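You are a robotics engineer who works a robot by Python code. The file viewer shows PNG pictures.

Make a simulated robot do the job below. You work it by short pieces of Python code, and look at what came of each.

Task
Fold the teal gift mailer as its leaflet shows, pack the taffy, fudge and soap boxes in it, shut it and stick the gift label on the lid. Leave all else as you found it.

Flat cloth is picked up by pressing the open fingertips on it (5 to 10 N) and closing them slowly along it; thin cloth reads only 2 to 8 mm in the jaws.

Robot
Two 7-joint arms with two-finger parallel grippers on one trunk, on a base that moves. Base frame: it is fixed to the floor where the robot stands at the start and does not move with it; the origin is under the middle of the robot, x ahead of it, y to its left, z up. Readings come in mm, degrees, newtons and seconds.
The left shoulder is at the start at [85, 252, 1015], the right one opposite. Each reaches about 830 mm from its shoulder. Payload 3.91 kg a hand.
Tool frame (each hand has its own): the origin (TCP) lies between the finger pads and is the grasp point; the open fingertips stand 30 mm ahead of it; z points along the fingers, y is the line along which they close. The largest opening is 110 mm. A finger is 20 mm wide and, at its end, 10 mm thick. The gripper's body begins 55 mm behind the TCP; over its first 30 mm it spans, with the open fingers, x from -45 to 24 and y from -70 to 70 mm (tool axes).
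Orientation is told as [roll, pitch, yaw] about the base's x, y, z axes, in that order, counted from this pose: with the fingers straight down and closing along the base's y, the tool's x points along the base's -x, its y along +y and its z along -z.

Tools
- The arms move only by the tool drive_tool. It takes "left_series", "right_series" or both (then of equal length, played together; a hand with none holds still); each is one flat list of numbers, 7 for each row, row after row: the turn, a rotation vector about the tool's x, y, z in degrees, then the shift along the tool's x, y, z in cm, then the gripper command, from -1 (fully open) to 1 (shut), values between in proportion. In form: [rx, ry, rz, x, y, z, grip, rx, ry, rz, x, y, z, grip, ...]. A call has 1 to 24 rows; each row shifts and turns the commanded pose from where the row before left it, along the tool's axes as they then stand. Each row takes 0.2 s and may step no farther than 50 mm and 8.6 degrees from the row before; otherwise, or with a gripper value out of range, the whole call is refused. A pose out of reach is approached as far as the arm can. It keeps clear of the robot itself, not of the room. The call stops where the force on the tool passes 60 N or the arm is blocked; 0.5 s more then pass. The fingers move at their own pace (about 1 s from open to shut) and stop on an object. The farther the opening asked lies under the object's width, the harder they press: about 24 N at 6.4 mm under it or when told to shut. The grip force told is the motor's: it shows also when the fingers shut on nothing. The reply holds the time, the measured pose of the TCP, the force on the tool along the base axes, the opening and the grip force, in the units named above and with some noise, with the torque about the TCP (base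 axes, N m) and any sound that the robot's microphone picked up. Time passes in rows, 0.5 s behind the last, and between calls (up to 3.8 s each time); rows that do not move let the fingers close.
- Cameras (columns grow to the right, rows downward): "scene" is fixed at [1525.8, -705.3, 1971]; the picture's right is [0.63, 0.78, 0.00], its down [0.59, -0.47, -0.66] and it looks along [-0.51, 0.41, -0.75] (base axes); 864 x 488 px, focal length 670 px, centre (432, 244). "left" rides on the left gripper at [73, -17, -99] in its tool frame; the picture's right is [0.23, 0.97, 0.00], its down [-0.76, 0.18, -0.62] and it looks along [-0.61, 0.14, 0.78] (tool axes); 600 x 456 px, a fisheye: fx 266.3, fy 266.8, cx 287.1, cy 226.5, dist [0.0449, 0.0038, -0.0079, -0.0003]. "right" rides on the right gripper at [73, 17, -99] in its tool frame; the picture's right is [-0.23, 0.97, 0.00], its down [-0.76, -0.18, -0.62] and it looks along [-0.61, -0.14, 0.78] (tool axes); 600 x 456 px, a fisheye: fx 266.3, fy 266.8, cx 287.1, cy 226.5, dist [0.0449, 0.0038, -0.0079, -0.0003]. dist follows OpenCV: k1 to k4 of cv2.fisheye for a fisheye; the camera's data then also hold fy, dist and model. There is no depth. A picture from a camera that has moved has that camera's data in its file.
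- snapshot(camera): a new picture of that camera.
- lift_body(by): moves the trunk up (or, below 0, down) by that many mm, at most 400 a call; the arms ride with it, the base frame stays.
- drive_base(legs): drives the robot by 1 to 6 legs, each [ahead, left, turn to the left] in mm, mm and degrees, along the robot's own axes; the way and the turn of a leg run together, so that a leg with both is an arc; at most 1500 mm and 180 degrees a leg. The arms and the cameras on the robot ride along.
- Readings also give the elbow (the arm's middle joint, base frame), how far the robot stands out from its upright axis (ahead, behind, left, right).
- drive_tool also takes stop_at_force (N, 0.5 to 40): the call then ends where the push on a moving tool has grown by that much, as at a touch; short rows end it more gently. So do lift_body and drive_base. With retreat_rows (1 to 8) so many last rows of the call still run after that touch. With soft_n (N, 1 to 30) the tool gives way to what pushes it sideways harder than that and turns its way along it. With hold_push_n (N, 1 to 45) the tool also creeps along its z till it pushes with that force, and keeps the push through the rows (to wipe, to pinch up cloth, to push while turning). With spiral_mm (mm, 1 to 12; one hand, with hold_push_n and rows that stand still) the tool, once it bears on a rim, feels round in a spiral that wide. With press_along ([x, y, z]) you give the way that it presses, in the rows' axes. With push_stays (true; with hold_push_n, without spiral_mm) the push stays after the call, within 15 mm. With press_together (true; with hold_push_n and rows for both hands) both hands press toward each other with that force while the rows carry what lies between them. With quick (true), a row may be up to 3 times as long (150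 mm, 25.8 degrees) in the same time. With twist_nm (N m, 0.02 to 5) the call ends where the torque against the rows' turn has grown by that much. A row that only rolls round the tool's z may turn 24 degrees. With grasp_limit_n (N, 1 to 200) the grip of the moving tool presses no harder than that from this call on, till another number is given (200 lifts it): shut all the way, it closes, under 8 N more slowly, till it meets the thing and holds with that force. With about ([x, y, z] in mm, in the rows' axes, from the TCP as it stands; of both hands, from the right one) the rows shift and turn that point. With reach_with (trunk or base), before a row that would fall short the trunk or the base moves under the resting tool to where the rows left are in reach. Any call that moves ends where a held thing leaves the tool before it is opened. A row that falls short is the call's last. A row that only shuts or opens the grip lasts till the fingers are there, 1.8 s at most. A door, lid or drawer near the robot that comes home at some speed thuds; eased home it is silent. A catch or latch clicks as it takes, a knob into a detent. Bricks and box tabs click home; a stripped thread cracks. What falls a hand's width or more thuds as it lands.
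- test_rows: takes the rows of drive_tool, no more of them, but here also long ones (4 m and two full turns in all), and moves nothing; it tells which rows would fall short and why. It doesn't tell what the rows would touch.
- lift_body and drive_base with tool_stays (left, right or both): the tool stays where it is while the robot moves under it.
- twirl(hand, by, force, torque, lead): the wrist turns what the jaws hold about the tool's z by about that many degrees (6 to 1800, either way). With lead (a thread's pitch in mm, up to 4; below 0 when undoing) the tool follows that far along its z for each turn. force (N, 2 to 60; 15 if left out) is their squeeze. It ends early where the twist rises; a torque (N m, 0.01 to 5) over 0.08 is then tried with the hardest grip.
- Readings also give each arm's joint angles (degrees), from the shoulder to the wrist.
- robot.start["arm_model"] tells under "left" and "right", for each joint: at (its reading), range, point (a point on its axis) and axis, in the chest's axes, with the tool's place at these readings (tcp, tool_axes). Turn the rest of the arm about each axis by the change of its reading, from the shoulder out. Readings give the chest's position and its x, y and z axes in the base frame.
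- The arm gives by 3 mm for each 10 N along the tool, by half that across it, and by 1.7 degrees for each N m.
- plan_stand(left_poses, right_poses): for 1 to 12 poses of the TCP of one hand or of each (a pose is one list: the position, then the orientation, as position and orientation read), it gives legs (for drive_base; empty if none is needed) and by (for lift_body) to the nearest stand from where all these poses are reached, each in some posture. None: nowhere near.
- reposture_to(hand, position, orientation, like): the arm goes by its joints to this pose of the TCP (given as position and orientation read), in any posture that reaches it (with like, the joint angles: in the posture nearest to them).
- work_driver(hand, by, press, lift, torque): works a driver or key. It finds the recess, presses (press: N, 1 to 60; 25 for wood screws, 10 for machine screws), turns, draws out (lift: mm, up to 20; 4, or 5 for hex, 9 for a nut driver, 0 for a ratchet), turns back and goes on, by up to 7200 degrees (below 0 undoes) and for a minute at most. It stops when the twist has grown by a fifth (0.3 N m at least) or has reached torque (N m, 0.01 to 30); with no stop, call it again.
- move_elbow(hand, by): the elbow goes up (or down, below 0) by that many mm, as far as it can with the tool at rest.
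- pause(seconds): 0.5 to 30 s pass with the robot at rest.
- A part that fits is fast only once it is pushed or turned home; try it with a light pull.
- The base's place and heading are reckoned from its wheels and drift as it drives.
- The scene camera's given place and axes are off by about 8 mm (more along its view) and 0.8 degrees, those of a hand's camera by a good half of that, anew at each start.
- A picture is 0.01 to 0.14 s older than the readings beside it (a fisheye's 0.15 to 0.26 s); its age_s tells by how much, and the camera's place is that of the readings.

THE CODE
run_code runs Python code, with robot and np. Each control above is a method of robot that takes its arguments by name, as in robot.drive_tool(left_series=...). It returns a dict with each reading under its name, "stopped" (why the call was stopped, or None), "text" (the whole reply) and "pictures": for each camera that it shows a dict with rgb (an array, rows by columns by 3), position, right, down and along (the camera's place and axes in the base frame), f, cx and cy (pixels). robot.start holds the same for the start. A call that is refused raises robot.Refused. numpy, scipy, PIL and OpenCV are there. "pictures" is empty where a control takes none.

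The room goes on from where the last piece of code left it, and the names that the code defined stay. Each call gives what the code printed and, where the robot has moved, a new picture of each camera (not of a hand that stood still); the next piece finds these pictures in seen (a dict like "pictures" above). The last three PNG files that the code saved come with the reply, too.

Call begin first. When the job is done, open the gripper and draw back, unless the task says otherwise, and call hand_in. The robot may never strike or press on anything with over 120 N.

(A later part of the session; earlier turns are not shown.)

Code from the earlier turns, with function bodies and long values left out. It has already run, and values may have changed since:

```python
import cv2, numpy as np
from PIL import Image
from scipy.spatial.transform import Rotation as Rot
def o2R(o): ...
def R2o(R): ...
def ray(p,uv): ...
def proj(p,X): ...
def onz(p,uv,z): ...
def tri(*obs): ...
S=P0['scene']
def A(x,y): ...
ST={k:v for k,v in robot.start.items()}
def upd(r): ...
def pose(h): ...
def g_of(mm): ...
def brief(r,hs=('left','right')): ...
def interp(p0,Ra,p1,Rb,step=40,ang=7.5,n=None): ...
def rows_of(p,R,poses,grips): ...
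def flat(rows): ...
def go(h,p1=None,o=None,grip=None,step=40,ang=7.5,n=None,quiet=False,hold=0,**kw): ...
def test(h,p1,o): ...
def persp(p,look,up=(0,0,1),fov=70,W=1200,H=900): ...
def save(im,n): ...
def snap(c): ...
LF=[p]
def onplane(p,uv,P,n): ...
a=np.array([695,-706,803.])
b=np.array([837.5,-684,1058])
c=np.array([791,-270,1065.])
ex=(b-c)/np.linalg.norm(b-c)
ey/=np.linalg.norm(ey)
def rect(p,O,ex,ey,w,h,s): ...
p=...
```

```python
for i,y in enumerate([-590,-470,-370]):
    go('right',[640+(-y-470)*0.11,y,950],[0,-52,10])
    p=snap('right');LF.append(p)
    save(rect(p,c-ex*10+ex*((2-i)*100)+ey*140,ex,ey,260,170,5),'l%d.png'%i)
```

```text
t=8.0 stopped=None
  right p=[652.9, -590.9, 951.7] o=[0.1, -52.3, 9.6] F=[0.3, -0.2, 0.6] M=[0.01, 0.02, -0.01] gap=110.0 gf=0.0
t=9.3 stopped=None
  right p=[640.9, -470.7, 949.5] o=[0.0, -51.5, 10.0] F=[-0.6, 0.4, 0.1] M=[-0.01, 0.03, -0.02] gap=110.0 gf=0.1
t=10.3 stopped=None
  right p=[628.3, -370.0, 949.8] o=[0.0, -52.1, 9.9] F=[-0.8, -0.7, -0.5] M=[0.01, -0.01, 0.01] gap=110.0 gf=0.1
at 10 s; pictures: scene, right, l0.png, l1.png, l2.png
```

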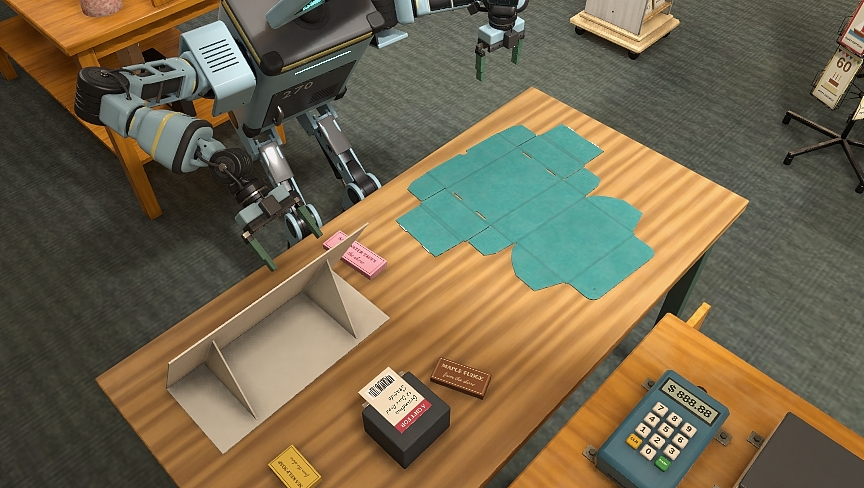

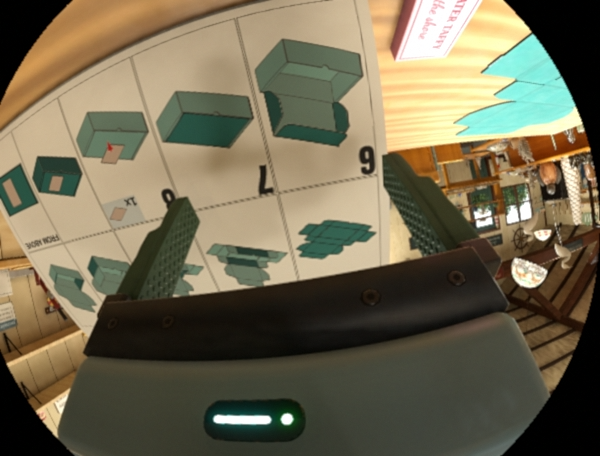

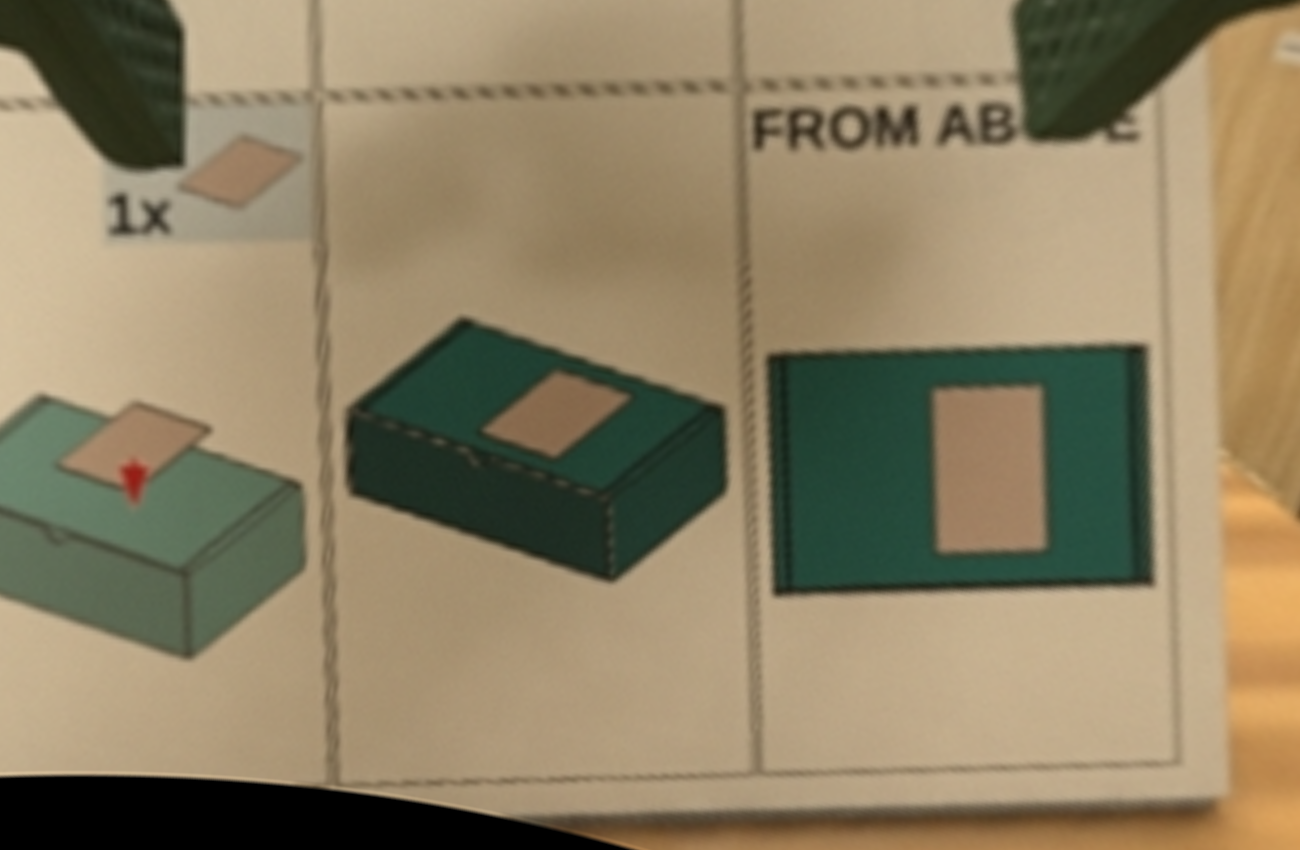

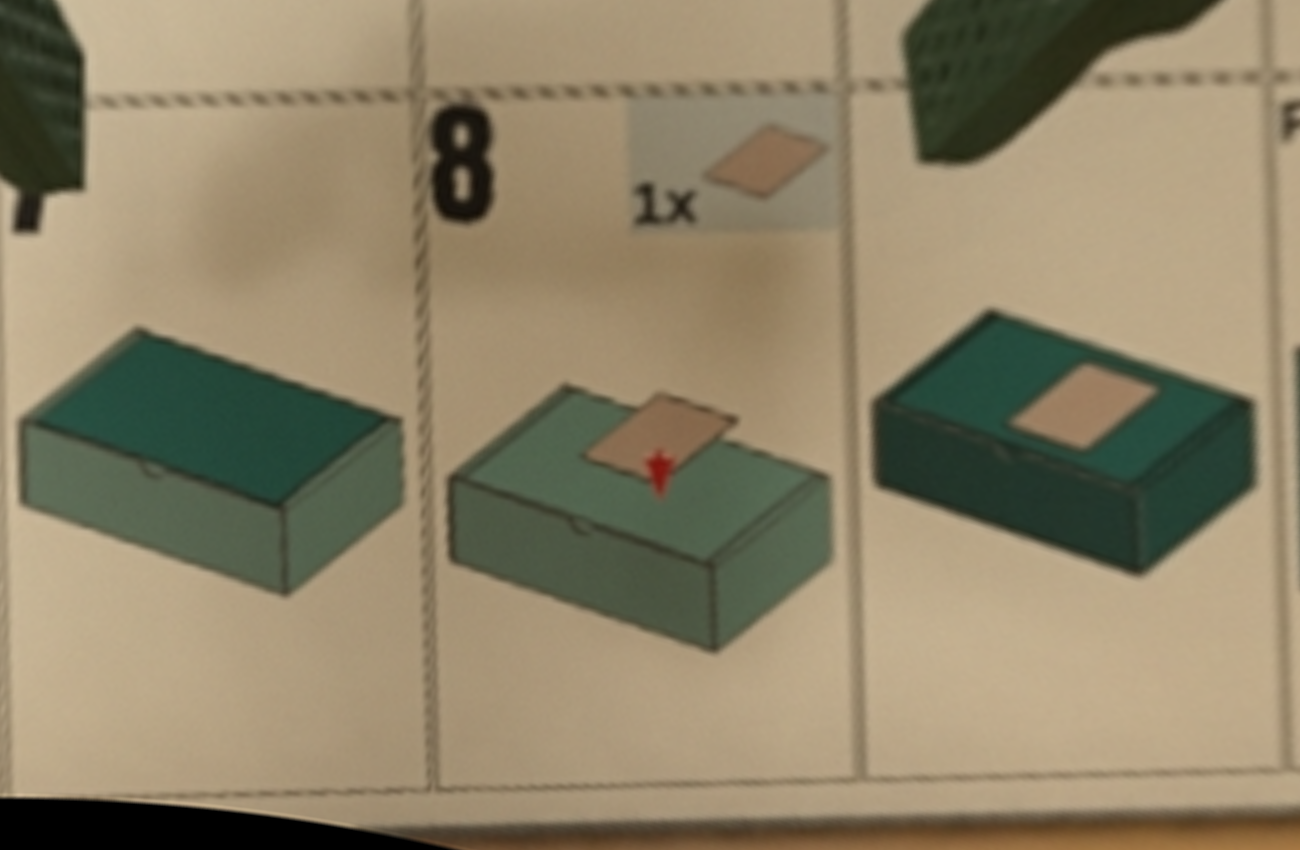

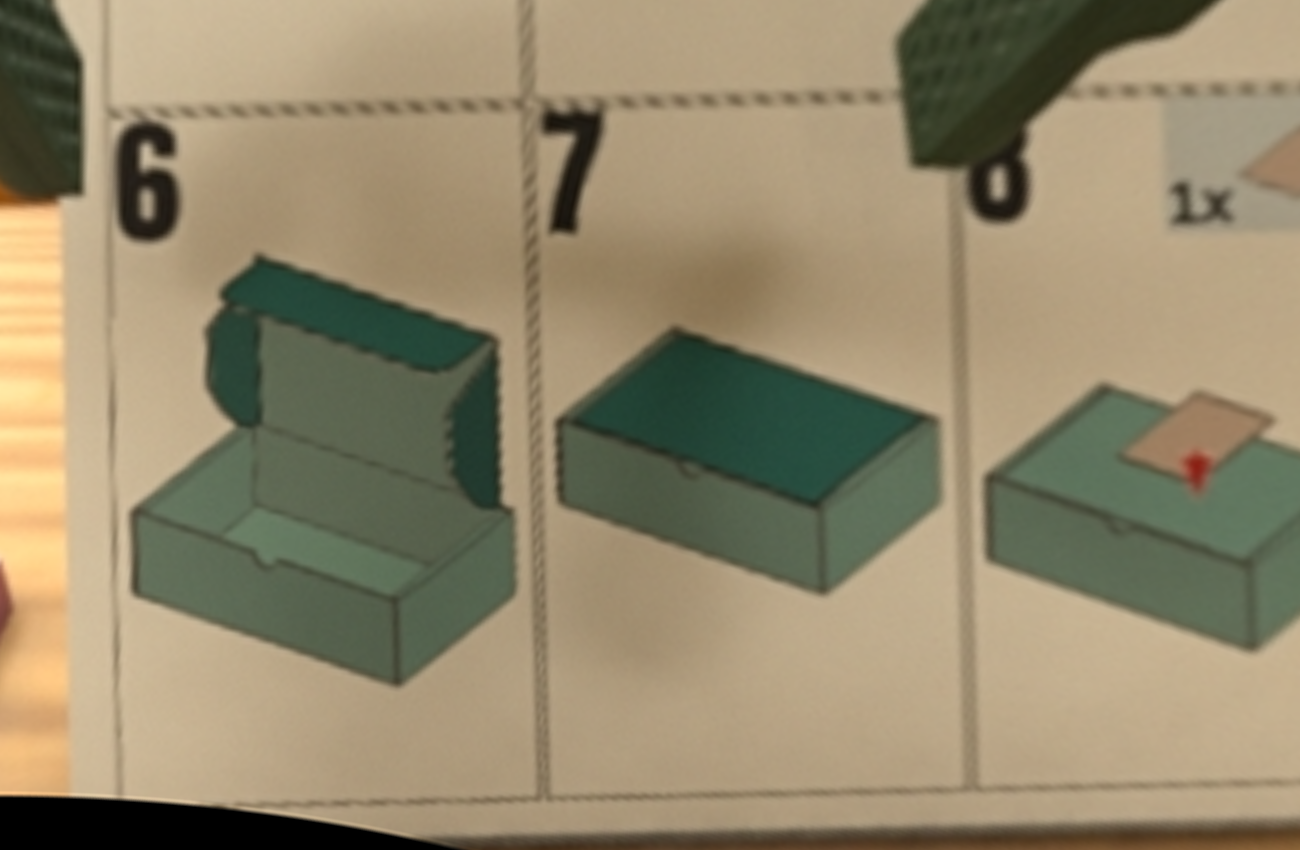

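```python
go('right',[500,-370,1020],[0,-30,0])
r=go('right',[450,-370,1000],[0,20,60])
print(r['text'])
```

```text
t=11.6 stopped=None
  right p=[499.3, -370.8, 1019.5] o=[-0.1, -29.9, 0.4] F=[0.2, -0.7, -0.3] M=[0.0, -0.02, -0.01] gap=110.0 gf=0.0
t=14.3 stopped=None
  right p=[451.1, -369.5, 1000.9] o=[-0.3, 19.6, 60.0] F=[0.5, 0.2, 0.5] M=[-0.04, -0.01, 0.0] gap=110.0 gf=0.2
time_s: 14.3
left_position: [478.1, 336.8, 1013.9]
left_orientation: [0.0, -0.1, 0.1]
left_contact_force: [0.2, -0.2, 0.8]
left_moment: [0.04, 0.04, -0.01]
left_finger_gap: 110.0
left_grip_force: 0.0
left_joint angles: [138.2, 59.1, -73.8, 103.2, -76.0, 115.0, -131.8]
left_elbow: [273.6, 520.6, 1068.4]
right_position: [451.1, -369.5, 1000.9]
right_orientation: [-0.3, 19.6, 60.0]
right_contact_force: [0.5, 0.2, 0.5]
right_moment: [-0.04, -0.01, 0.0]
right_finger_gap: 110.0
right_grip_force: 0.2
right_joint angles: [6.7, 134.7, 35.4, 105.7, 119.1, -97.0, -23.2]
right_elbow: [220.6, -475.0, 1220.0]
right joints allow a turn about the tool's z of: [200.0, -150.0]
trunk travel left (down, up): [-275.0, 239.0]
robot x, y, heading: [0.6, 1.8, -0.0]
stands out: [540.0, 319.0, 596.0, 558.0]
chest position: [68.6, 1.0, 1026.4]
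chest axes: [[0.8197, 0.0, -0.5728], [0.0, 1.0, 0.0], [0.5728, 0.0, 0.8197]]
at 14 s; pictures: scene, right
```

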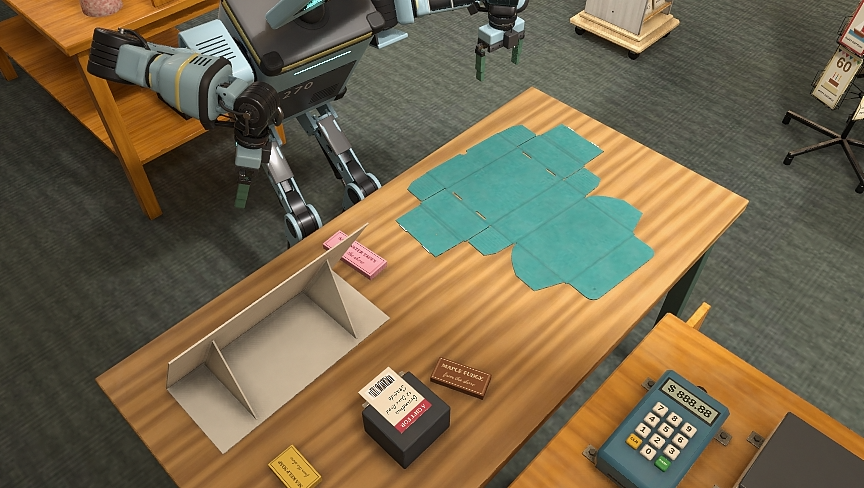

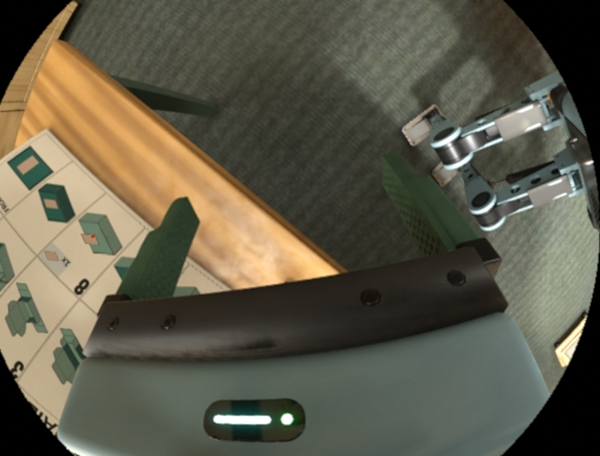

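```python
S=seen['scene'];p=seen['right']
print('knee',tri((S,(303,222)),(p,(452,146))),tri((S,(363,187)),(p,(483,207))))
print('tabcorner',tri((S,(96,378)),(p,(60,40))))
print(robot.start['text'])
go('right',[450,-370,1000],[0,0,0])
r=go('left',[530,470,900],[0,0,0],grip=0,hold=3)
```

```text
knee (array([ 109.4, -106.4,  382.7]), [2.0, 2.0]) (array([123.7, 118.1, 403.5]), [10.5, 10.5])
tabcorner (array([ 579.5, -804.2,  791.8]), [0.9, 0.9])
time_s: 0.0
left_position: [478.2, 336.8, 1013.8]
left_orientation: [0.0, -0.1, 0.1]
left_contact_force: [-0.5, 0.1, 0.5]
left_moment: [-0.03, 0.0, 0.0]
left_finger_gap: 110.0
left_grip_force: 0.1
left_joint angles: [137.6, 59.1, -73.2, 103.2, -76.2, 115.2, -131.7]
left_elbow: [278.9, 521.4, 1067.1]
right_position: [421.1, -413.4, 935.4]
right_orientation: [0.0, -0.1, 0.1]
right_contact_force: [0.9, 0.1, 0.0]
right_moment: [0.0, -0.03, 0.01]
right_finger_gap: 110.0
right_grip_force: 0.0
right_joint angles: [12.2, 107.6, 32.6, 116.2, 108.4, -90.6, 34.6]
right_elbow: [152.0, -564.7, 1116.2]
trunk travel left (down, up): [-275.0, 239.0]
robot x, y, heading: [0.6, 1.8, -0.0]
stands out: [531.0, 319.0, 597.0, 641.0]
chest position: [67.2, -0.1, 1027.6]
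chest axes: [[0.82, 0.0, -0.5723], [0.0, 1.0, 0.0], [0.5723, 0.0, 0.82]]
t=16.5 stopped=None
  right p=[449.4, -369.6, 999.5] o=[0.0, 0.4, -0.3] F=[0.3, -0.2, 0.0] M=[-0.04, 0.0, 0.02] gap=110.0 gf=0.0
t=18.3 stopped=None
  left p=[531.4, 469.7, 900.6] o=[0.1, 0.1, -0.1] F=[-0.5, -0.7, 0.9] M=[0.0, 0.01, 0.03] gap=0.1 gf=19.2
at 18 s; pictures: scene, right, left
```

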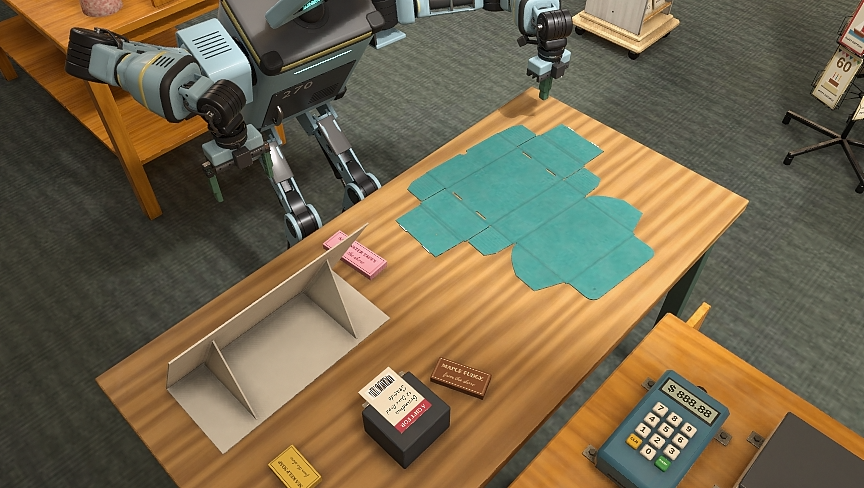

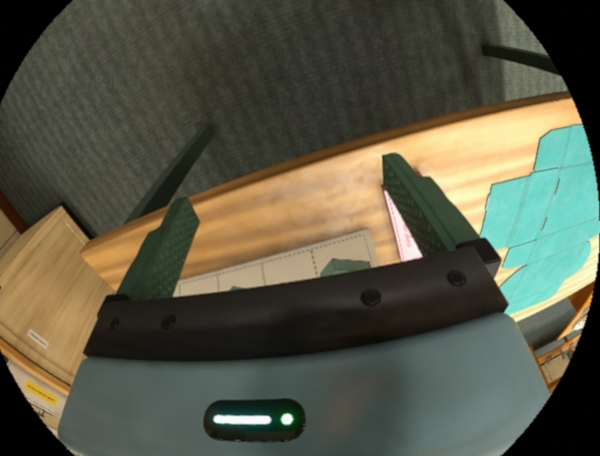

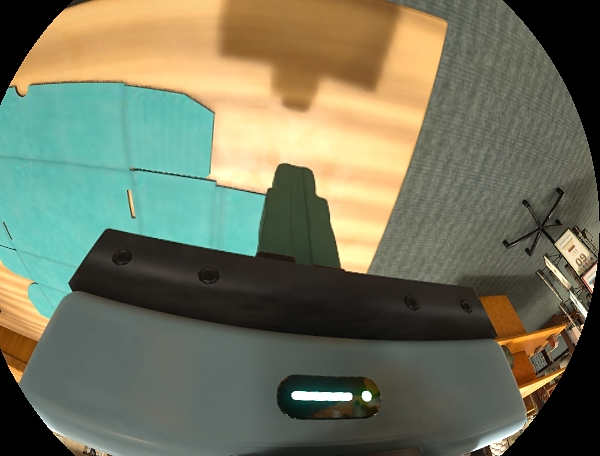

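```python
go('left',[530,470,850],[0,0,0])
r=go('left',[530,470,795],[0,0,0],step=3,stop_at_force=3)
print(r['text'])
r=upd(robot.pause(seconds=1)); brief(r,('left',))
```

```text
t=19.1 stopped=None
  left p=[529.9, 469.5, 848.7] o=[0.2, 0.1, -0.1] F=[0.0, -0.1, 0.5] M=[0.04, 0.0, -0.02] gap=0.1 gf=18.7
t=21.2 stopped=stopped in row 8 (left hand): the force on the tool changed by as much as was asked; the commanded pose now lies on the row's line, as far along as the tool got
  left p=[528.9, 471.3, 829.9] o=[-0.1, -0.3, 0.0] F=[-0.7, -0.4, 0.7] M=[0.01, 0.03, -0.02] gap=0.1 gf=18.6
time_s: 21.2
left_position: [528.9, 471.3, 829.9]
left_orientation: [-0.1, -0.3, 0.0]
left_contact_force: [-0.7, -0.4, 0.7]
left_moment: [0.01, 0.03, -0.02]
left_finger_gap: 0.1
left_grip_force: 18.6
left_joint angles: [123.6, 69.1, -88.3, 90.1, -90.4, 90.3, -159.1]
left_elbow: [231.2, 549.8, 1019.3]
right_position: [449.6, -369.4, 999.6]
right_orientation: [-0.1, 0.5, -0.2]
right_contact_force: [0.0, 0.1, 0.4]
right_moment: [0.01, -0.04, 0.01]
right_finger_gap: 110.0
right_grip_force: 0.1
right_joint angles: [16.5, 127.5, 26.7, 108.9, 125.0, -82.7, 31.4]
right_elbow: [178.2, -509.8, 1215.2]
left joints allow a turn about the tool's z of: [10.0, -330.0]
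trunk travel left (down, up): [-279.0, 235.0]
robot x, y, heading: [0.6, 1.8, -0.0]
stands out: [576.0, 318.0, 615.0, 589.0]
chest position: [67.7, -0.1, 1030.7]
chest axes: [[0.8221, 0.0, -0.5694], [0.0, 1.0, 0.0], [0.5694, 0.0, 0.8221]]
stopped in row 8 (left hand): the force on the tool changed by as much as was asked; the commanded pose now lies on the row's line, as far along as the tool got
t=22.2 stopped=None
  left p=[528.9, 471.5, 829.9] o=[-0.1, -0.3, 0.1] F=[-0.6, -0.7, 0.2] M=[0.03, -0.01, 0.0] gap=0.1 gf=19.1
at 22 s; pictures: scene, left
```

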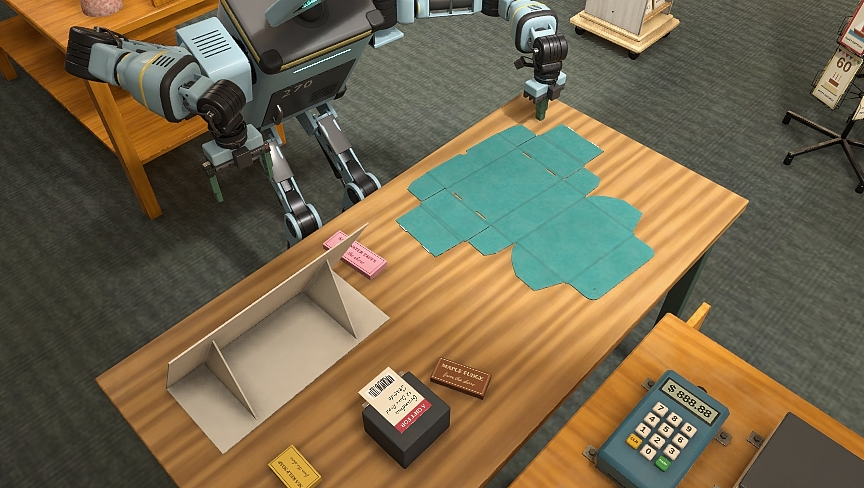

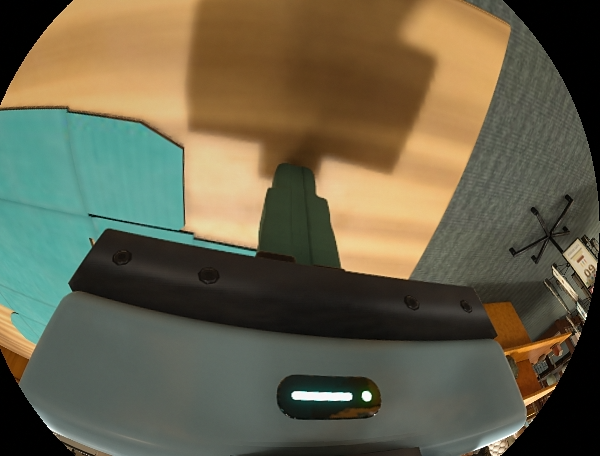

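```python
print(proj(seen['scene'],[528.9,471.3,800]))
go('left',[450,300,1020],[0,0,0])
go('right',[420,-300,1020],[0,0,0])
r=upd(robot.drive_base(legs=[[0,205,0],[220,0,0]])); print(r['text'])
```

```text
[[537.1 111.9]]
t=24.1 stopped=None
  left p=[450.6, 298.7, 1020.8] o=[0.1, 0.3, -0.1] F=[0.2, 0.2, -0.3] M=[0.0, 0.01, 0.01] gap=0.1 gf=18.8
t=25.0 stopped=None
  right p=[420.4, -300.4, 1020.2] o=[0.0, -0.3, -0.1] F=[0.3, 0.4, 1.1] M=[0.01, -0.01, -0.03] gap=110.0 gf=0.0
time_s: 29.0
left_position: [666.7, 504.4, 1021.5]
left_orientation: [-0.2, 0.2, 0.2]
left_contact_force: [0.1, 0.1, 0.5]
left_moment: [0.01, 0.0, 0.01]
left_finger_gap: 0.1
left_grip_force: 19.0
left_joint angles: [147.0, 58.3, -82.2, 109.6, -68.9, 110.5, -124.0]
left_elbow: [482.4, 722.0, 1095.2]
right_position: [640.0, -94.9, 1020.6]
right_orientation: [0.0, -0.3, 0.2]
right_contact_force: [0.1, 0.0, 0.0]
right_moment: [0.02, 0.01, -0.02]
right_finger_gap: 110.0
right_grip_force: 0.1
right_joint angles: [19.4, 133.1, 32.1, 116.1, 131.5, -80.8, 41.0]
right_elbow: [390.4, -278.7, 1235.6]
trunk travel left (down, up): [-274.0, 240.0]
robot x, y, heading: [217.6, 203.1, 0.3]
stands out: [503.0, 319.0, 590.0, 565.0]
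chest position: [286.7, 203.8, 1026.0]
chest axes: [[0.8195, 0.0028, -0.573], [-0.0034, 1.0, 0.0], [0.573, 0.0019, 0.8195]]
at 29 s; pictures: scene, right, left
```

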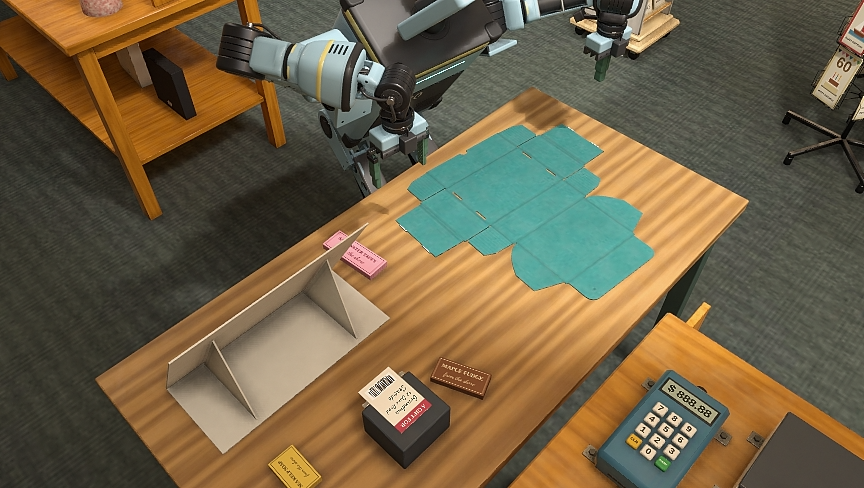

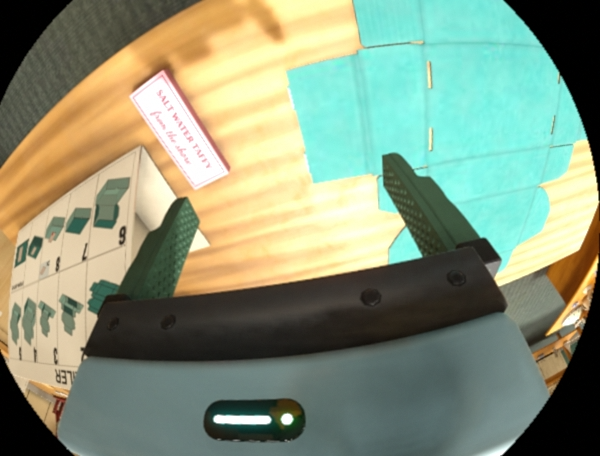

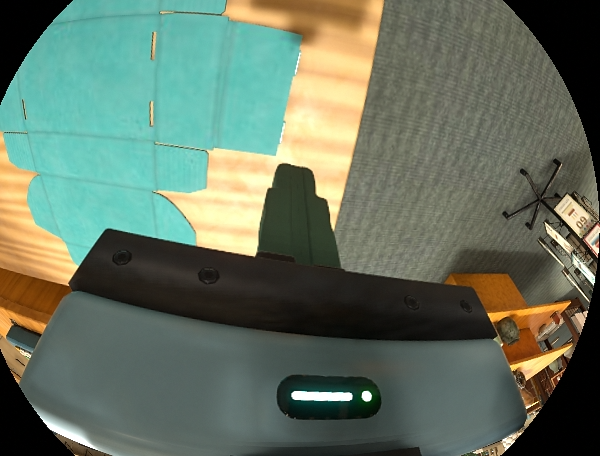

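```python
VIEWS=[]
def view(h):
    r=robot.snapshot(camera=h); p=dict(r['pictures'][h])
    if h+'_position' in r: upd(r)
    p['tp'],p['tR']=pose(h); p['hand']=h; return p
print(robot.snapshot(camera='left').keys())
go('left',[666,504,1020],[0,0,0],grip=110,quiet=True)
for pos,o in [([700,400,1000],[0,-15,0]),([760,260,1050],[0,-20,0]),([700,260,950],[0,-20,-35]),([860,260,980],[0,-25,0]),([700,330,980],[-15,-10,-70]),([640,260,930],[0,-15,0])]:
    go('left',pos,o,hold=1); VIEWS.append(view('left'))
go('left',[650,500,1020],[0,0,0])
for pos,o in [([700,10,1000],[0,-15,0]),([760,150,1050],[0,-20,0]),([700,150,950],[0,-20,35]),([860,150,980],[0,-25,0]),([700,80,980],[15,-10,70]),([640,150,930],[0,-15,0])]:
    go('right',pos,o,hold=1); VIEWS.append(view('right'))
go('right',[640,-90,1020],[0,0,0])
def top(p,x0=480,x1=1120,y0=-120,y1=540,z=802,s=1.5):
    return rect(p,np.array([x1,y1,z]),np.array([0,-1.,0]),np.array([-1.,0,0]),y1-y0,x1-x0,s)
save(np.vstack([np.hstack([top(VIEWS[i*3+j],s=.7) for j in range(3)]) for i in range(2)]),'a.png')
save(np.vstack([np.hstack([top(VIEWS[6+i*3+j],s=.7) for j in range(3)]) for i in range(2)]),'b.png')
```

```text
dict_keys(['stopped', 'text', 'taken', 'pictures'])
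t=31.3 stopped=None
  left p=[698.6, 400.9, 1000.0] o=[0.2, -15.2, -0.1] F=[0.1, -0.3, 0.5] M=[0.01, 0.03, 0.03] gap=110.2 gf=0.0
t=32.9 stopped=None
  left p=[758.4, 260.8, 1050.8] o=[0.0, -19.7, 0.1] F=[0.0, 0.4, 0.8] M=[0.0, 0.0, 0.0] gap=110.2 gf=0.0
t=34.3 stopped=None
  left p=[699.8, 258.4, 947.9] o=[0.0, -20.4, -35.2] F=[0.2, 0.1, 0.1] M=[0.0, 0.02, -0.01] gap=110.2 gf=0.1
t=35.9 stopped=None
  left p=[862.3, 260.9, 981.6] o=[0.1, -24.8, -0.1] F=[-0.6, -0.4, 0.4] M=[0.0, -0.04, 0.01] gap=110.2 gf=0.0
t=38.6 stopped=None
  left p=[707.9, 323.5, 977.3] o=[-13.3, -10.3, -65.1] F=[0.7, 0.4, -0.5] M=[-0.03, 0.05, 0.03] gap=110.2 gf=0.0
t=41.0 stopped=None
  left p=[641.0, 259.4, 930.9] o=[-0.2, -15.3, 0.0] F=[0.0, -0.2, 0.1] M=[-0.03, 0.0, 0.01] gap=110.2 gf=0.1
t=42.9 stopped=None
  left p=[649.8, 499.6, 1021.7] o=[0.0, 0.4, -0.1] F=[0.4, 0.4, 0.7] M=[0.0, -0.01, -0.02] gap=110.2 gf=0.1
t=44.2 stopped=None
  right p=[699.9, 8.1, 999.4] o=[0.4, -14.8, -0.2] F=[-0.9, 0.3, -0.3] M=[0.01, -0.04, -0.01] gap=110.0 gf=0.1
t=45.4 stopped=None
  right p=[728.0, 79.3, 1023.0] o=[0.0, -17.5, -0.1] F=[-0.6, 0.0, 0.7] M=[-0.01, 0.03, 0.05] gap=110.0 gf=0.2
t=46.3 stopped=None
  right p=[718.5, 98.9, 1001.0] o=[0.4, -18.2, 10.4] F=[-1.0, -0.8, -0.8] M=[-0.02, 0.02, 0.01] gap=110.0 gf=0.0
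t=46.8 stopped=None
  right p=[722.4, 97.0, 999.7] o=[0.5, -17.9, 10.2] F=[-0.1, -0.2, 0.1] M=[0.0, 0.01, -0.01] gap=110.0 gf=0.2
t=49.2 stopped=None
  right p=[698.9, 80.7, 980.6] o=[14.6, -10.4, 70.0] F=[0.2, -0.4, 0.2] M=[-0.02, -0.01, -0.03] gap=110.0 gf=0.0
t=51.0 stopped=None
  right p=[659.7, 125.6, 946.4] o=[3.9, -11.4, 23.5] F=[0.6, 0.4, -0.8] M=[0.02, 0.0, 0.03] gap=110.0 gf=0.1
t=52.6 stopped=None
  right p=[641.5, -89.0, 1021.1] o=[-0.1, 0.0, -0.2] F=[0.4, 0.4, 0.2] M=[0.01, 0.04, -0.02] gap=110.0 gf=0.2
at 53 s; pictures: scene, right, left, a.png, b.png
```

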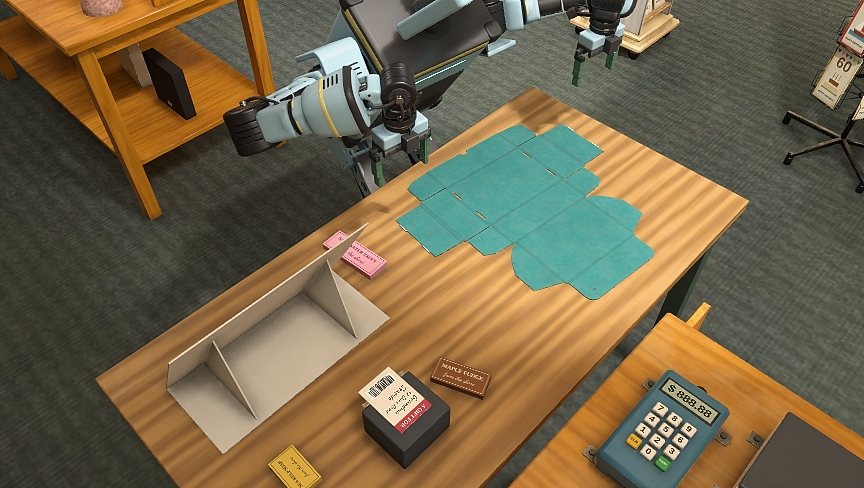

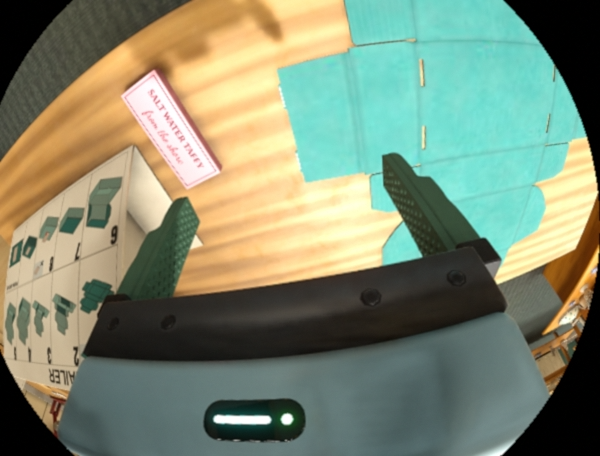

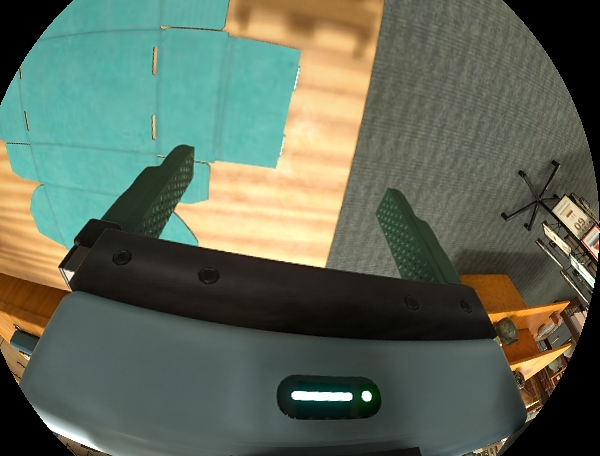

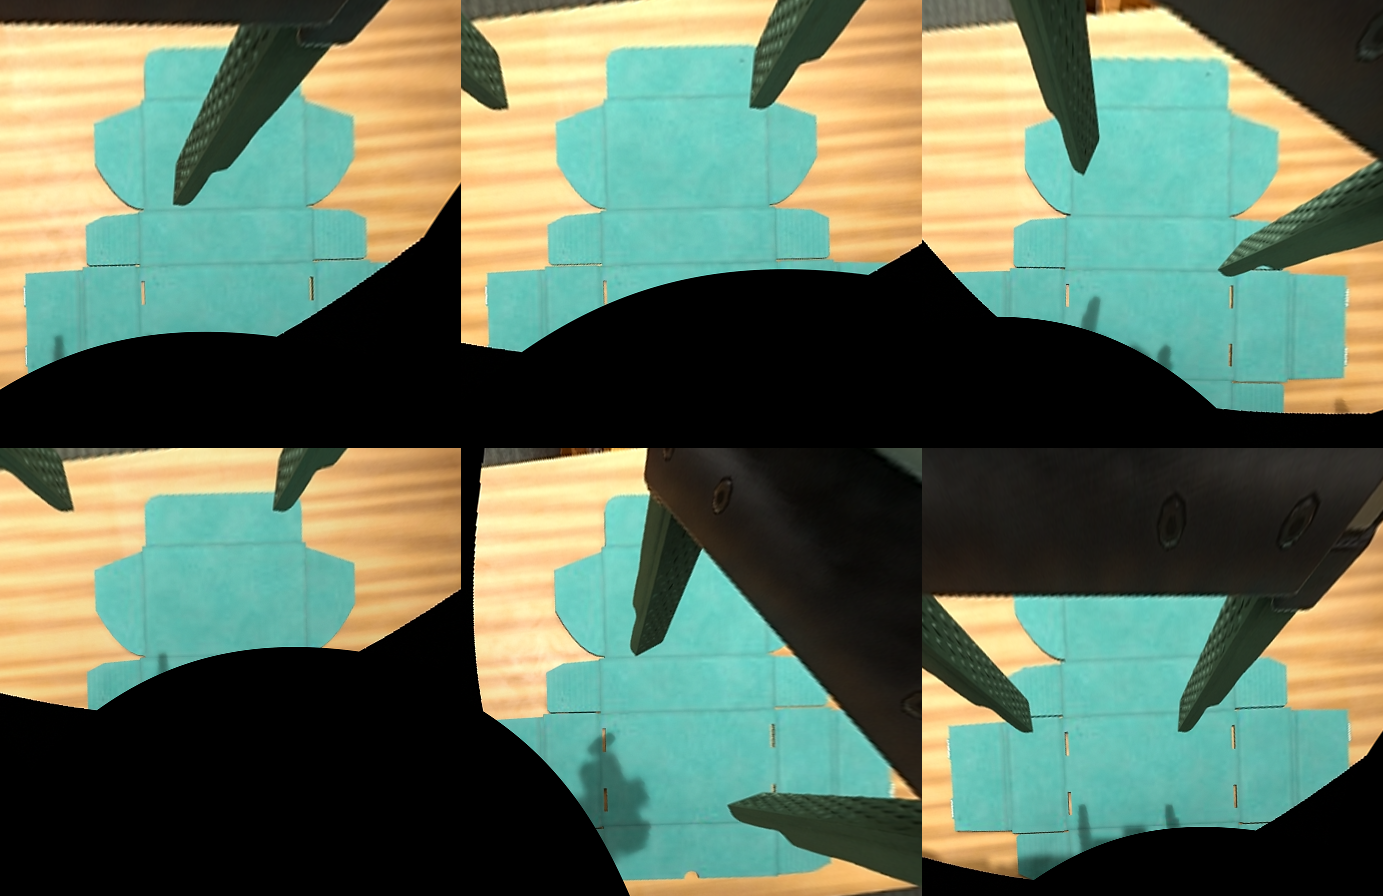

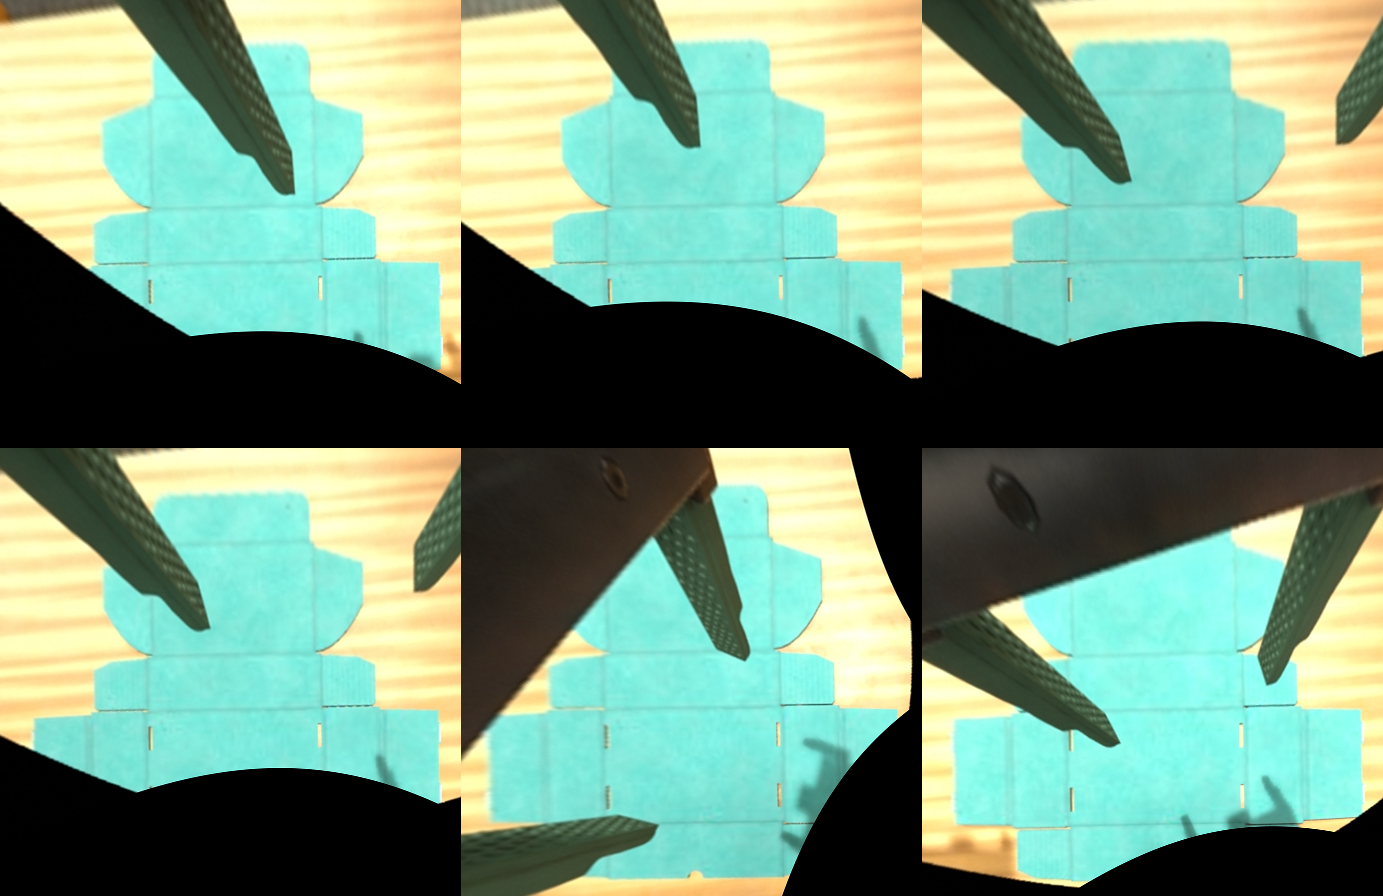

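```python
print(ST['text'])
print(test('right',[760,150,1050],[0,-20,0]))
print(test('right',[700,150,950],[0,-20,35]))
print(test('right',[860,150,980],[0,-25,0]))
print(test('right',[680,200,830],[0,0,0]))
print(test('right',[500,200,830],[0,0,0]))
print(test('left',[680,200,830],[0,0,0]))
print(test('left',[500,200,830],[0,0,0]))
```

```text
time_s: 52.6
left_position: [648.8, 501.1, 1021.0]
left_orientation: [0.1, 0.3, 0.0]
left_contact_force: [0.2, -0.7, -0.4]
left_moment: [-0.01, 0.03, 0.0]
left_finger_gap: 110.2
left_grip_force: 0.0
left_joint angles: [143.6, 59.2, -76.9, 113.4, -68.1, 112.5, -120.5]
left_elbow: [483.1, 725.5, 1085.3]
right_position: [641.5, -89.0, 1021.1]
right_orientation: [-0.1, 0.0, -0.2]
right_contact_force: [0.4, 0.4, 0.2]
right_moment: [0.01, 0.04, -0.02]
right_finger_gap: 110.0
right_grip_force: 0.2
right_joint angles: [-21.9, 119.1, 86.1, 115.8, 116.0, -105.2, 58.3]
right_elbow: [461.1, -325.4, 1118.1]
right joints allow a turn about the tool's z of: [120.0, -230.0]
trunk travel left (down, up): [-275.0, 239.0]
robot x, y, heading: [218.0, 203.1, 0.3]
stands out: [484.0, 319.0, 595.0, 597.0]
chest position: [286.6, 204.0, 1027.7]
chest axes: [[0.8204, 0.0028, -0.5718], [-0.0035, 1.0, -0.0001], [0.5718, 0.0021, 0.8204]]
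right hand would fall short: row 1 (row 1: joint 2 at its end (1 is at the shoulder); short by 83.0 mm and 6.0 degrees; another posture of the arm reaches the last pose; with reach_with the robot looks for a place from which the rows are in reach)
right hand would fall short: row 1 (row 1: joint 2 at its end (1 is at the shoulder); short by 19.0 mm and 3.0 degrees; another posture of the arm reaches the last pose; with reach_with the robot looks for a place from which the rows are in reach)
right hand would fall short: row 1 (row 1: joint 2 at its end (1 is at the shoulder); short by 120.0 mm and 9.0 degrees; another posture of the arm reaches the last pose; with reach_with the robot looks for a place from which the rows are in reach)
right hand would fall short: row 1 (row 1: joint 2 at its end (1 is at the shoulder); short by 125.0 mm and 0.0 degrees; another posture of the arm reaches the last pose; with reach_with the robot looks for a place from which the rows are in reach)
right hand would fall short: row 1 (row 1: joint 2 at its end (1 is at the shoulder); short by 125.0 mm and 0.0 degrees; another posture of the arm reaches the last pose; with reach_with the robot looks for a place from which the rows are in reach)
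every row is in reach
every row is in reach
at 53 s; pictures: scene
```

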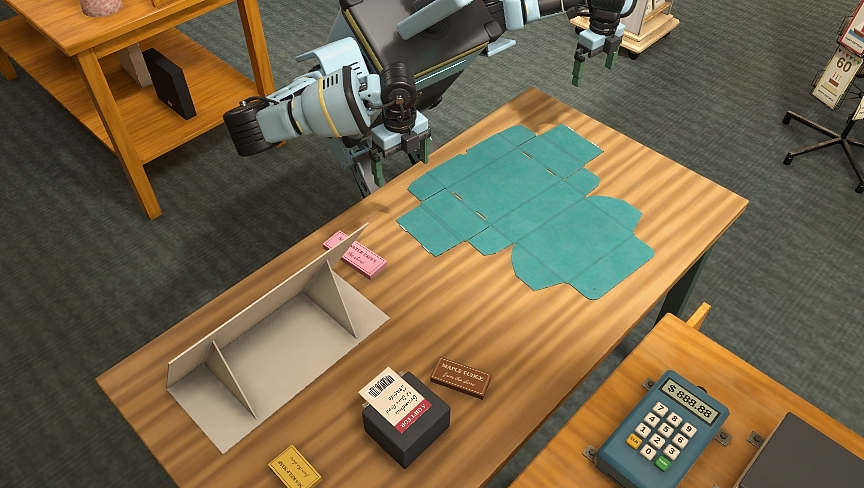

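```python
from scipy.optimize import least_squares
AM=robot.start['arm_model']
def chest():
    return np.array(ST['chest position']), np.array(ST['chest axes']).T
def rodr(a,t):
    K=np.array([[0,-a[2],a[1]],[a[2],0,-a[0]],[-a[1],a[0],0]]); return np.eye(3)+np.sin(t)*K+(1-np.cos(t))*K@K
for h in AM:
    AM[h]['ax']=[np.array(a)/np.linalg.norm(a) for a in AM[h]['axis']]
    U,_,Vt=np.linalg.svd(np.array(AM[h]['tool_axes']).T); AM[h]['Rt']=U@Vt
def fk(h,q,C=None,full=False):
    m=AM[h]; cp,cR=C or chest(); R=cR.copy(); t=cp.copy(); pts=[];axs=[]
    for i in range(7):
        P=np.array(m['point'][i]); pts.append(R@P+t); axs.append(R@m['ax'][i])
        Q=rodr(m['ax'][i],np.radians(q[i]-m['at'][i]))
        t=t+R@(P-Q@P); R=R@Q
    p=R@np.array(m['tcp'])+t; Rt=R@m['Rt']
    return (p,Rt,np.array(pts),np.array(axs)) if full else (p,Rt)
for h in('left','right'):
    p,R,pts,_=fk(h,ST[h+'_joint angles'],full=True); print(h,p,R2o(R),ST[h+'_position'],ST[h+'_orientation'],pts[3],ST[h+'_elbow'],pts[5])
def ik(h,p,R,q0,C=None,it=60,wm=0.15):
    rg=np.array(AM[h]['range']); mid=rg.mean(1); half=(rg[:,1]-rg[:,0])/2; q=np.array(q0,float)
    for k in range(it):
        pp,RR,pts,axs=fk(h,q,C,True)
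        e=np.r_[(p-pp),200*Rot.from_matrix(R@RR.T).as_rotvec()]
        J=np.vstack([np.cross(axs,pp-pts).T,200*axs.T])
        Jp=J.T@np.linalg.inv(J@J.T+np.eye(6)*100)
        dq=Jp@e
        if k<it-12:
            u=(q-mid)/half; dq+= (np.eye(7)-Jp@J)@(-wm*u**5)
        dq=np.degrees(dq); dq*=min(1,15/max(np.abs(dq).max(),1e-9))
        q=np.clip(q+dq,rg[:,0],rg[:,1])
    pp,RR=fk(h,q,C)
    return q,np.linalg.norm(p-pp),np.degrees(Rot.from_matrix(R@RR.T).magnitude())
def margin(h,q):
    rg=np.array(AM[h]['range']); return np.minimum(q-rg[:,0],rg[:,1]-q).min()
def iks(h,p,o,n=25,C=None,show=True):
    R=np.array(o) if np.ndim(o)==2 else o2R(o); p=np.array(p,float)
    rg=np.array(AM[h]['range']); rng=np.random.default_rng(0); out=[]
    for i in range(n):
        q,e,a=ik(h,p,R,rng.uniform(rg[:,0],rg[:,1]),C)
        if e<1 and a<.5 and not any(np.abs(q-x).max()<25 for x in out): out.append(q)
    out.sort(key=lambda q:-margin(h,q))
    if show:
        for q in out: print(h,q.round(0),'margin %.0f'%margin(h,q),'elbow',fk(h,q,C,True)[2][3].round(0))
    return out
for p,o in [([680,150,830],[0,0,0]),([640,-90,1020],[0,0,0]),([510,200,830],[0,0,0]),([1080,200,830],[0,0,0])]:
    print(p,o); iks('right',p,o)
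```

```text
left [ 649.7  501.  1021.9] [ 0.2  0.3 -0. ] [648.8, 501.1, 1021.0] [0.1, 0.3, 0.0] [ 484.2  727.7 1085.4] [483.1, 725.5, 1085.3] [ 650.6  500.5 1211.9]
right [ 641.1  -89.1 1021. ] [ 0.  -0.  -0.2] [641.5, -89.0, 1021.1] [-0.1, 0.0, -0.2] [ 463.3 -323.6 1117.7] [461.1, -325.4, 1118.1] [ 641.   -89.2 1211. ]
[680, 150, 830] [0, 0, 0]
right [129.  24. -94. 108. -87.  87. -96.] margin 28 elbow [ 621. -152. 1036.]
right [123.  24. -88. 108.  89. -92.  85.] margin 23 elbow [ 621. -153. 1009.]
[640, -90, 1020] [0, 0, 0]
right [   7.  125.   50.  116.  -56.   90. -131.] margin 22 elbow [ 421. -307. 1192.]
right [ -3. 122.  62. 116. 121. -96.  53.] margin 19 elbow [ 436. -317. 1164.]
right [ 146.   61.  -79.  116.  -67.  111. -119.] margin 4 elbow [ 479. -323. 1089.]
right [ 144.   61.  -77.  116.  113. -112.   61.] margin 3 elbow [ 481. -323. 1085.]
[510, 200, 830] [0, 0, 0]
right [128.  11. -91. 131.  92. -88. 120.] margin 13 elbow [ 636.  -81. 1032.]
right [131.  11. -94. 131. -87.  84. -60.] margin 13 elbow [ 635.  -81. 1050.]
[1080, 200, 830] [0, 0, 0]
at 53 s; pictures: none, as the robot has not moved
```

```python
q0=np.array(ST['right_joint angles'])
tp=[620,20,980];to=[0,-10,0]
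c=iks('right',tp,to)
q1,e,a=ik('right',np.array(tp,float),o2R(to),[130,45,-85,115,100,-100,70]);print(q1,e,a)
for s in np.linspace(0,1,9):
    p,R,pts,_=fk('right',q0+(q1-q0)*s,full=True);print(p.round(0),R2o(R).round(0),pts[3].round(0))
```

```text
right [143.  48. -79. 130. -75. 100. -97.] margin 14 elbow [ 534. -276. 1098.]
right [ -5. 134.  65. 130. 115. -78.  75.] margin 13 elbow [ 476. -266. 1202.]
right [  -5.  135.   65.  130.  -65.   77. -105.] margin 12 elbow [ 476. -266. 1203.]
right [ 137.   47.  -72.  130.  104. -104.   84.] margin 11 elbow [ 544. -272. 1078.]
[142.9  48.3 -78.8 129.6 105.3 -99.7  83.3] 1.2710574864626038e-13 3.275189540425272e-14
[ 641.  -89. 1021.] [ 0. -0. -0.] [ 463. -324. 1118.]
[ 624. -156. 1028.] [ -1.  -3. -14.] [ 398. -350. 1123.]
[ 603. -202. 1016.] [  4.  -4. -26.] [ 349. -370. 1094.]
[ 594. -213.  990.] [ 11.  -1. -31.] [ 330. -380. 1046.]
[ 601. -188.  965.] [ 17.   2. -30.] [ 347. -379.  998.]
[ 617. -135.  955.] [ 21.   3. -24.] [ 394. -367.  971.]
[628. -70. 961.] [ 20.   1. -15.] [ 454. -344.  978.]
[626. -12. 972.] [13. -4. -7.] [ 507. -313. 1023.]
[620.  20. 980.] [  0. -10.   0.] [ 534. -276. 1097.]
at 53 s; pictures: none, as the robot has not moved
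```

```python
STD=('time_s','left_','right_','trunk travel','robot x','stands out','chest ','left joints','right joints')
def brief(r,hs=('left','right')):
    s='t=%.1f'%r['time_s']
    for h in hs:
        if h+'_position' in r:
            s+=' | %s p=%s o=%s F=%s M=%s gap=%s gf=%s'%(h[0].upper(),r[h+'_position'],r[h+'_orientation'],r[h+'_contact_force'],r[h+'_moment'],r[h+'_finger_gap'],r[h+'_grip_force'])
    ex_=[l for l in r['text'].split('\n') if not l.startswith(STD)]
    if ex_: s+='\n   >> '+' / '.join(ex_)
    print(s)
r=upd(robot.reposture_to(hand='right',position=tp,orientation=to,like=[float(x) for x in q1])); brief(r); print(r['right_joint angles'])
for pos,o in [([600,60,1000],[0,0,0]),([640,170,1000],[0,0,0]),([600,150,920],[0,0,20]),([820,120,960],[0,-20,0]),([620,0,930],[0,0,50])]:
    go('right',pos,o,hold=1); VIEWS.append(view('right'))
go('right',[640,-60,1000],[0,0,0])
for pos,o in [([600,400,1000],[0,0,0]),([620,250,1000],[0,0,0]),([600,260,900],[0,0,10]),([620,420,900],[0,0,-30])]:
    go('left',pos,o,hold=1); VIEWS.append(view('left'))
go('left',[650,480,1000],[0,0,0])
save(np.vstack([np.hstack([top(VIEWS[12+i*3+j],s=.7) for j in range(3)]) for i in range(3)]),'a.png')
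```

```text
t=59.2 | L p=[648.9, 501.1, 1021.3] o=[0.1, 0.3, -0.1] F=[0.4, 0.4, 0.6] M=[-0.01, -0.02, 0.01] gap=110.2 gf=0.0 | R p=[620.2, 21.7, 980.6] o=[-0.2, -10.0, -0.1] F=[-0.2, 0.3, -0.5] M=[-0.05, 0.03, -0.02] gap=110.0 gf=0.1
[139.6, 47.5, -75.2, 129.4, 104.3, -102.1, 84.0]
t=60.1 | R p=[599.3, 59.3, 999.8] o=[0.0, -0.2, -0.2] F=[-0.5, -0.5, 0.0] M=[0.0, -0.03, 0.02] gap=110.0 gf=0.0
t=61.3 | R p=[639.9, 168.1, 1000.4] o=[0.3, 0.3, 0.2] F=[-0.6, -0.1, -0.1] M=[0.0, -0.02, 0.01] gap=110.0 gf=0.1
t=62.4 | R p=[600.4, 151.0, 919.1] o=[0.0, -0.4, 20.2] F=[-1.3, -0.4, -0.9] M=[0.02, -0.02, 0.03] gap=110.0 gf=0.1
t=64.2 | R p=[819.4, 119.5, 959.9] o=[-0.5, -19.8, 0.3] F=[0.1, -0.3, 0.7] M=[-0.02, 0.0, -0.01] gap=110.0 gf=0.0
t=66.6 | R p=[619.4, -0.1, 930.6] o=[0.1, -0.2, 50.0] F=[0.1, 0.5, 0.6] M=[-0.01, -0.03, 0.03] gap=110.0 gf=0.0
t=68.6 | R p=[640.7, -58.7, 999.0] o=[0.1, 0.2, -0.5] F=[-0.4, 0.2, -0.4] M=[-0.02, 0.0, 0.0] gap=110.0 gf=0.0
t=69.9 | L p=[601.6, 400.4, 998.9] o=[0.2, 0.3, 0.0] F=[1.2, 0.6, -0.3] M=[-0.02, -0.02, -0.01] gap=110.2 gf=0.1
t=71.4 | L p=[619.5, 249.4, 1000.6] o=[-0.1, -0.1, 0.1] F=[0.8, 0.4, 0.2] M=[0.0, 0.03, 0.0] gap=110.2 gf=0.0
t=72.5 | L p=[598.8, 259.6, 898.2] o=[-0.1, 0.0, 9.9] F=[-0.1, -0.2, 0.5] M=[0.01, -0.03, -0.01] gap=110.2 gf=0.1
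t=74.2 | L p=[621.0, 419.8, 901.0] o=[0.2, -0.1, -29.9] F=[-0.7, 0.3, -0.2] M=[-0.01, 0.03, 0.02] gap=110.2 gf=0.1
t=75.4 | L p=[651.1, 483.0, 1001.9] o=[-0.4, 0.1, -0.1] F=[-0.9, 0.4, 0.5] M=[-0.01, -0.01, -0.02] gap=110.2 gf=0.1
at 75 s; pictures: scene, right, left, a.png
```

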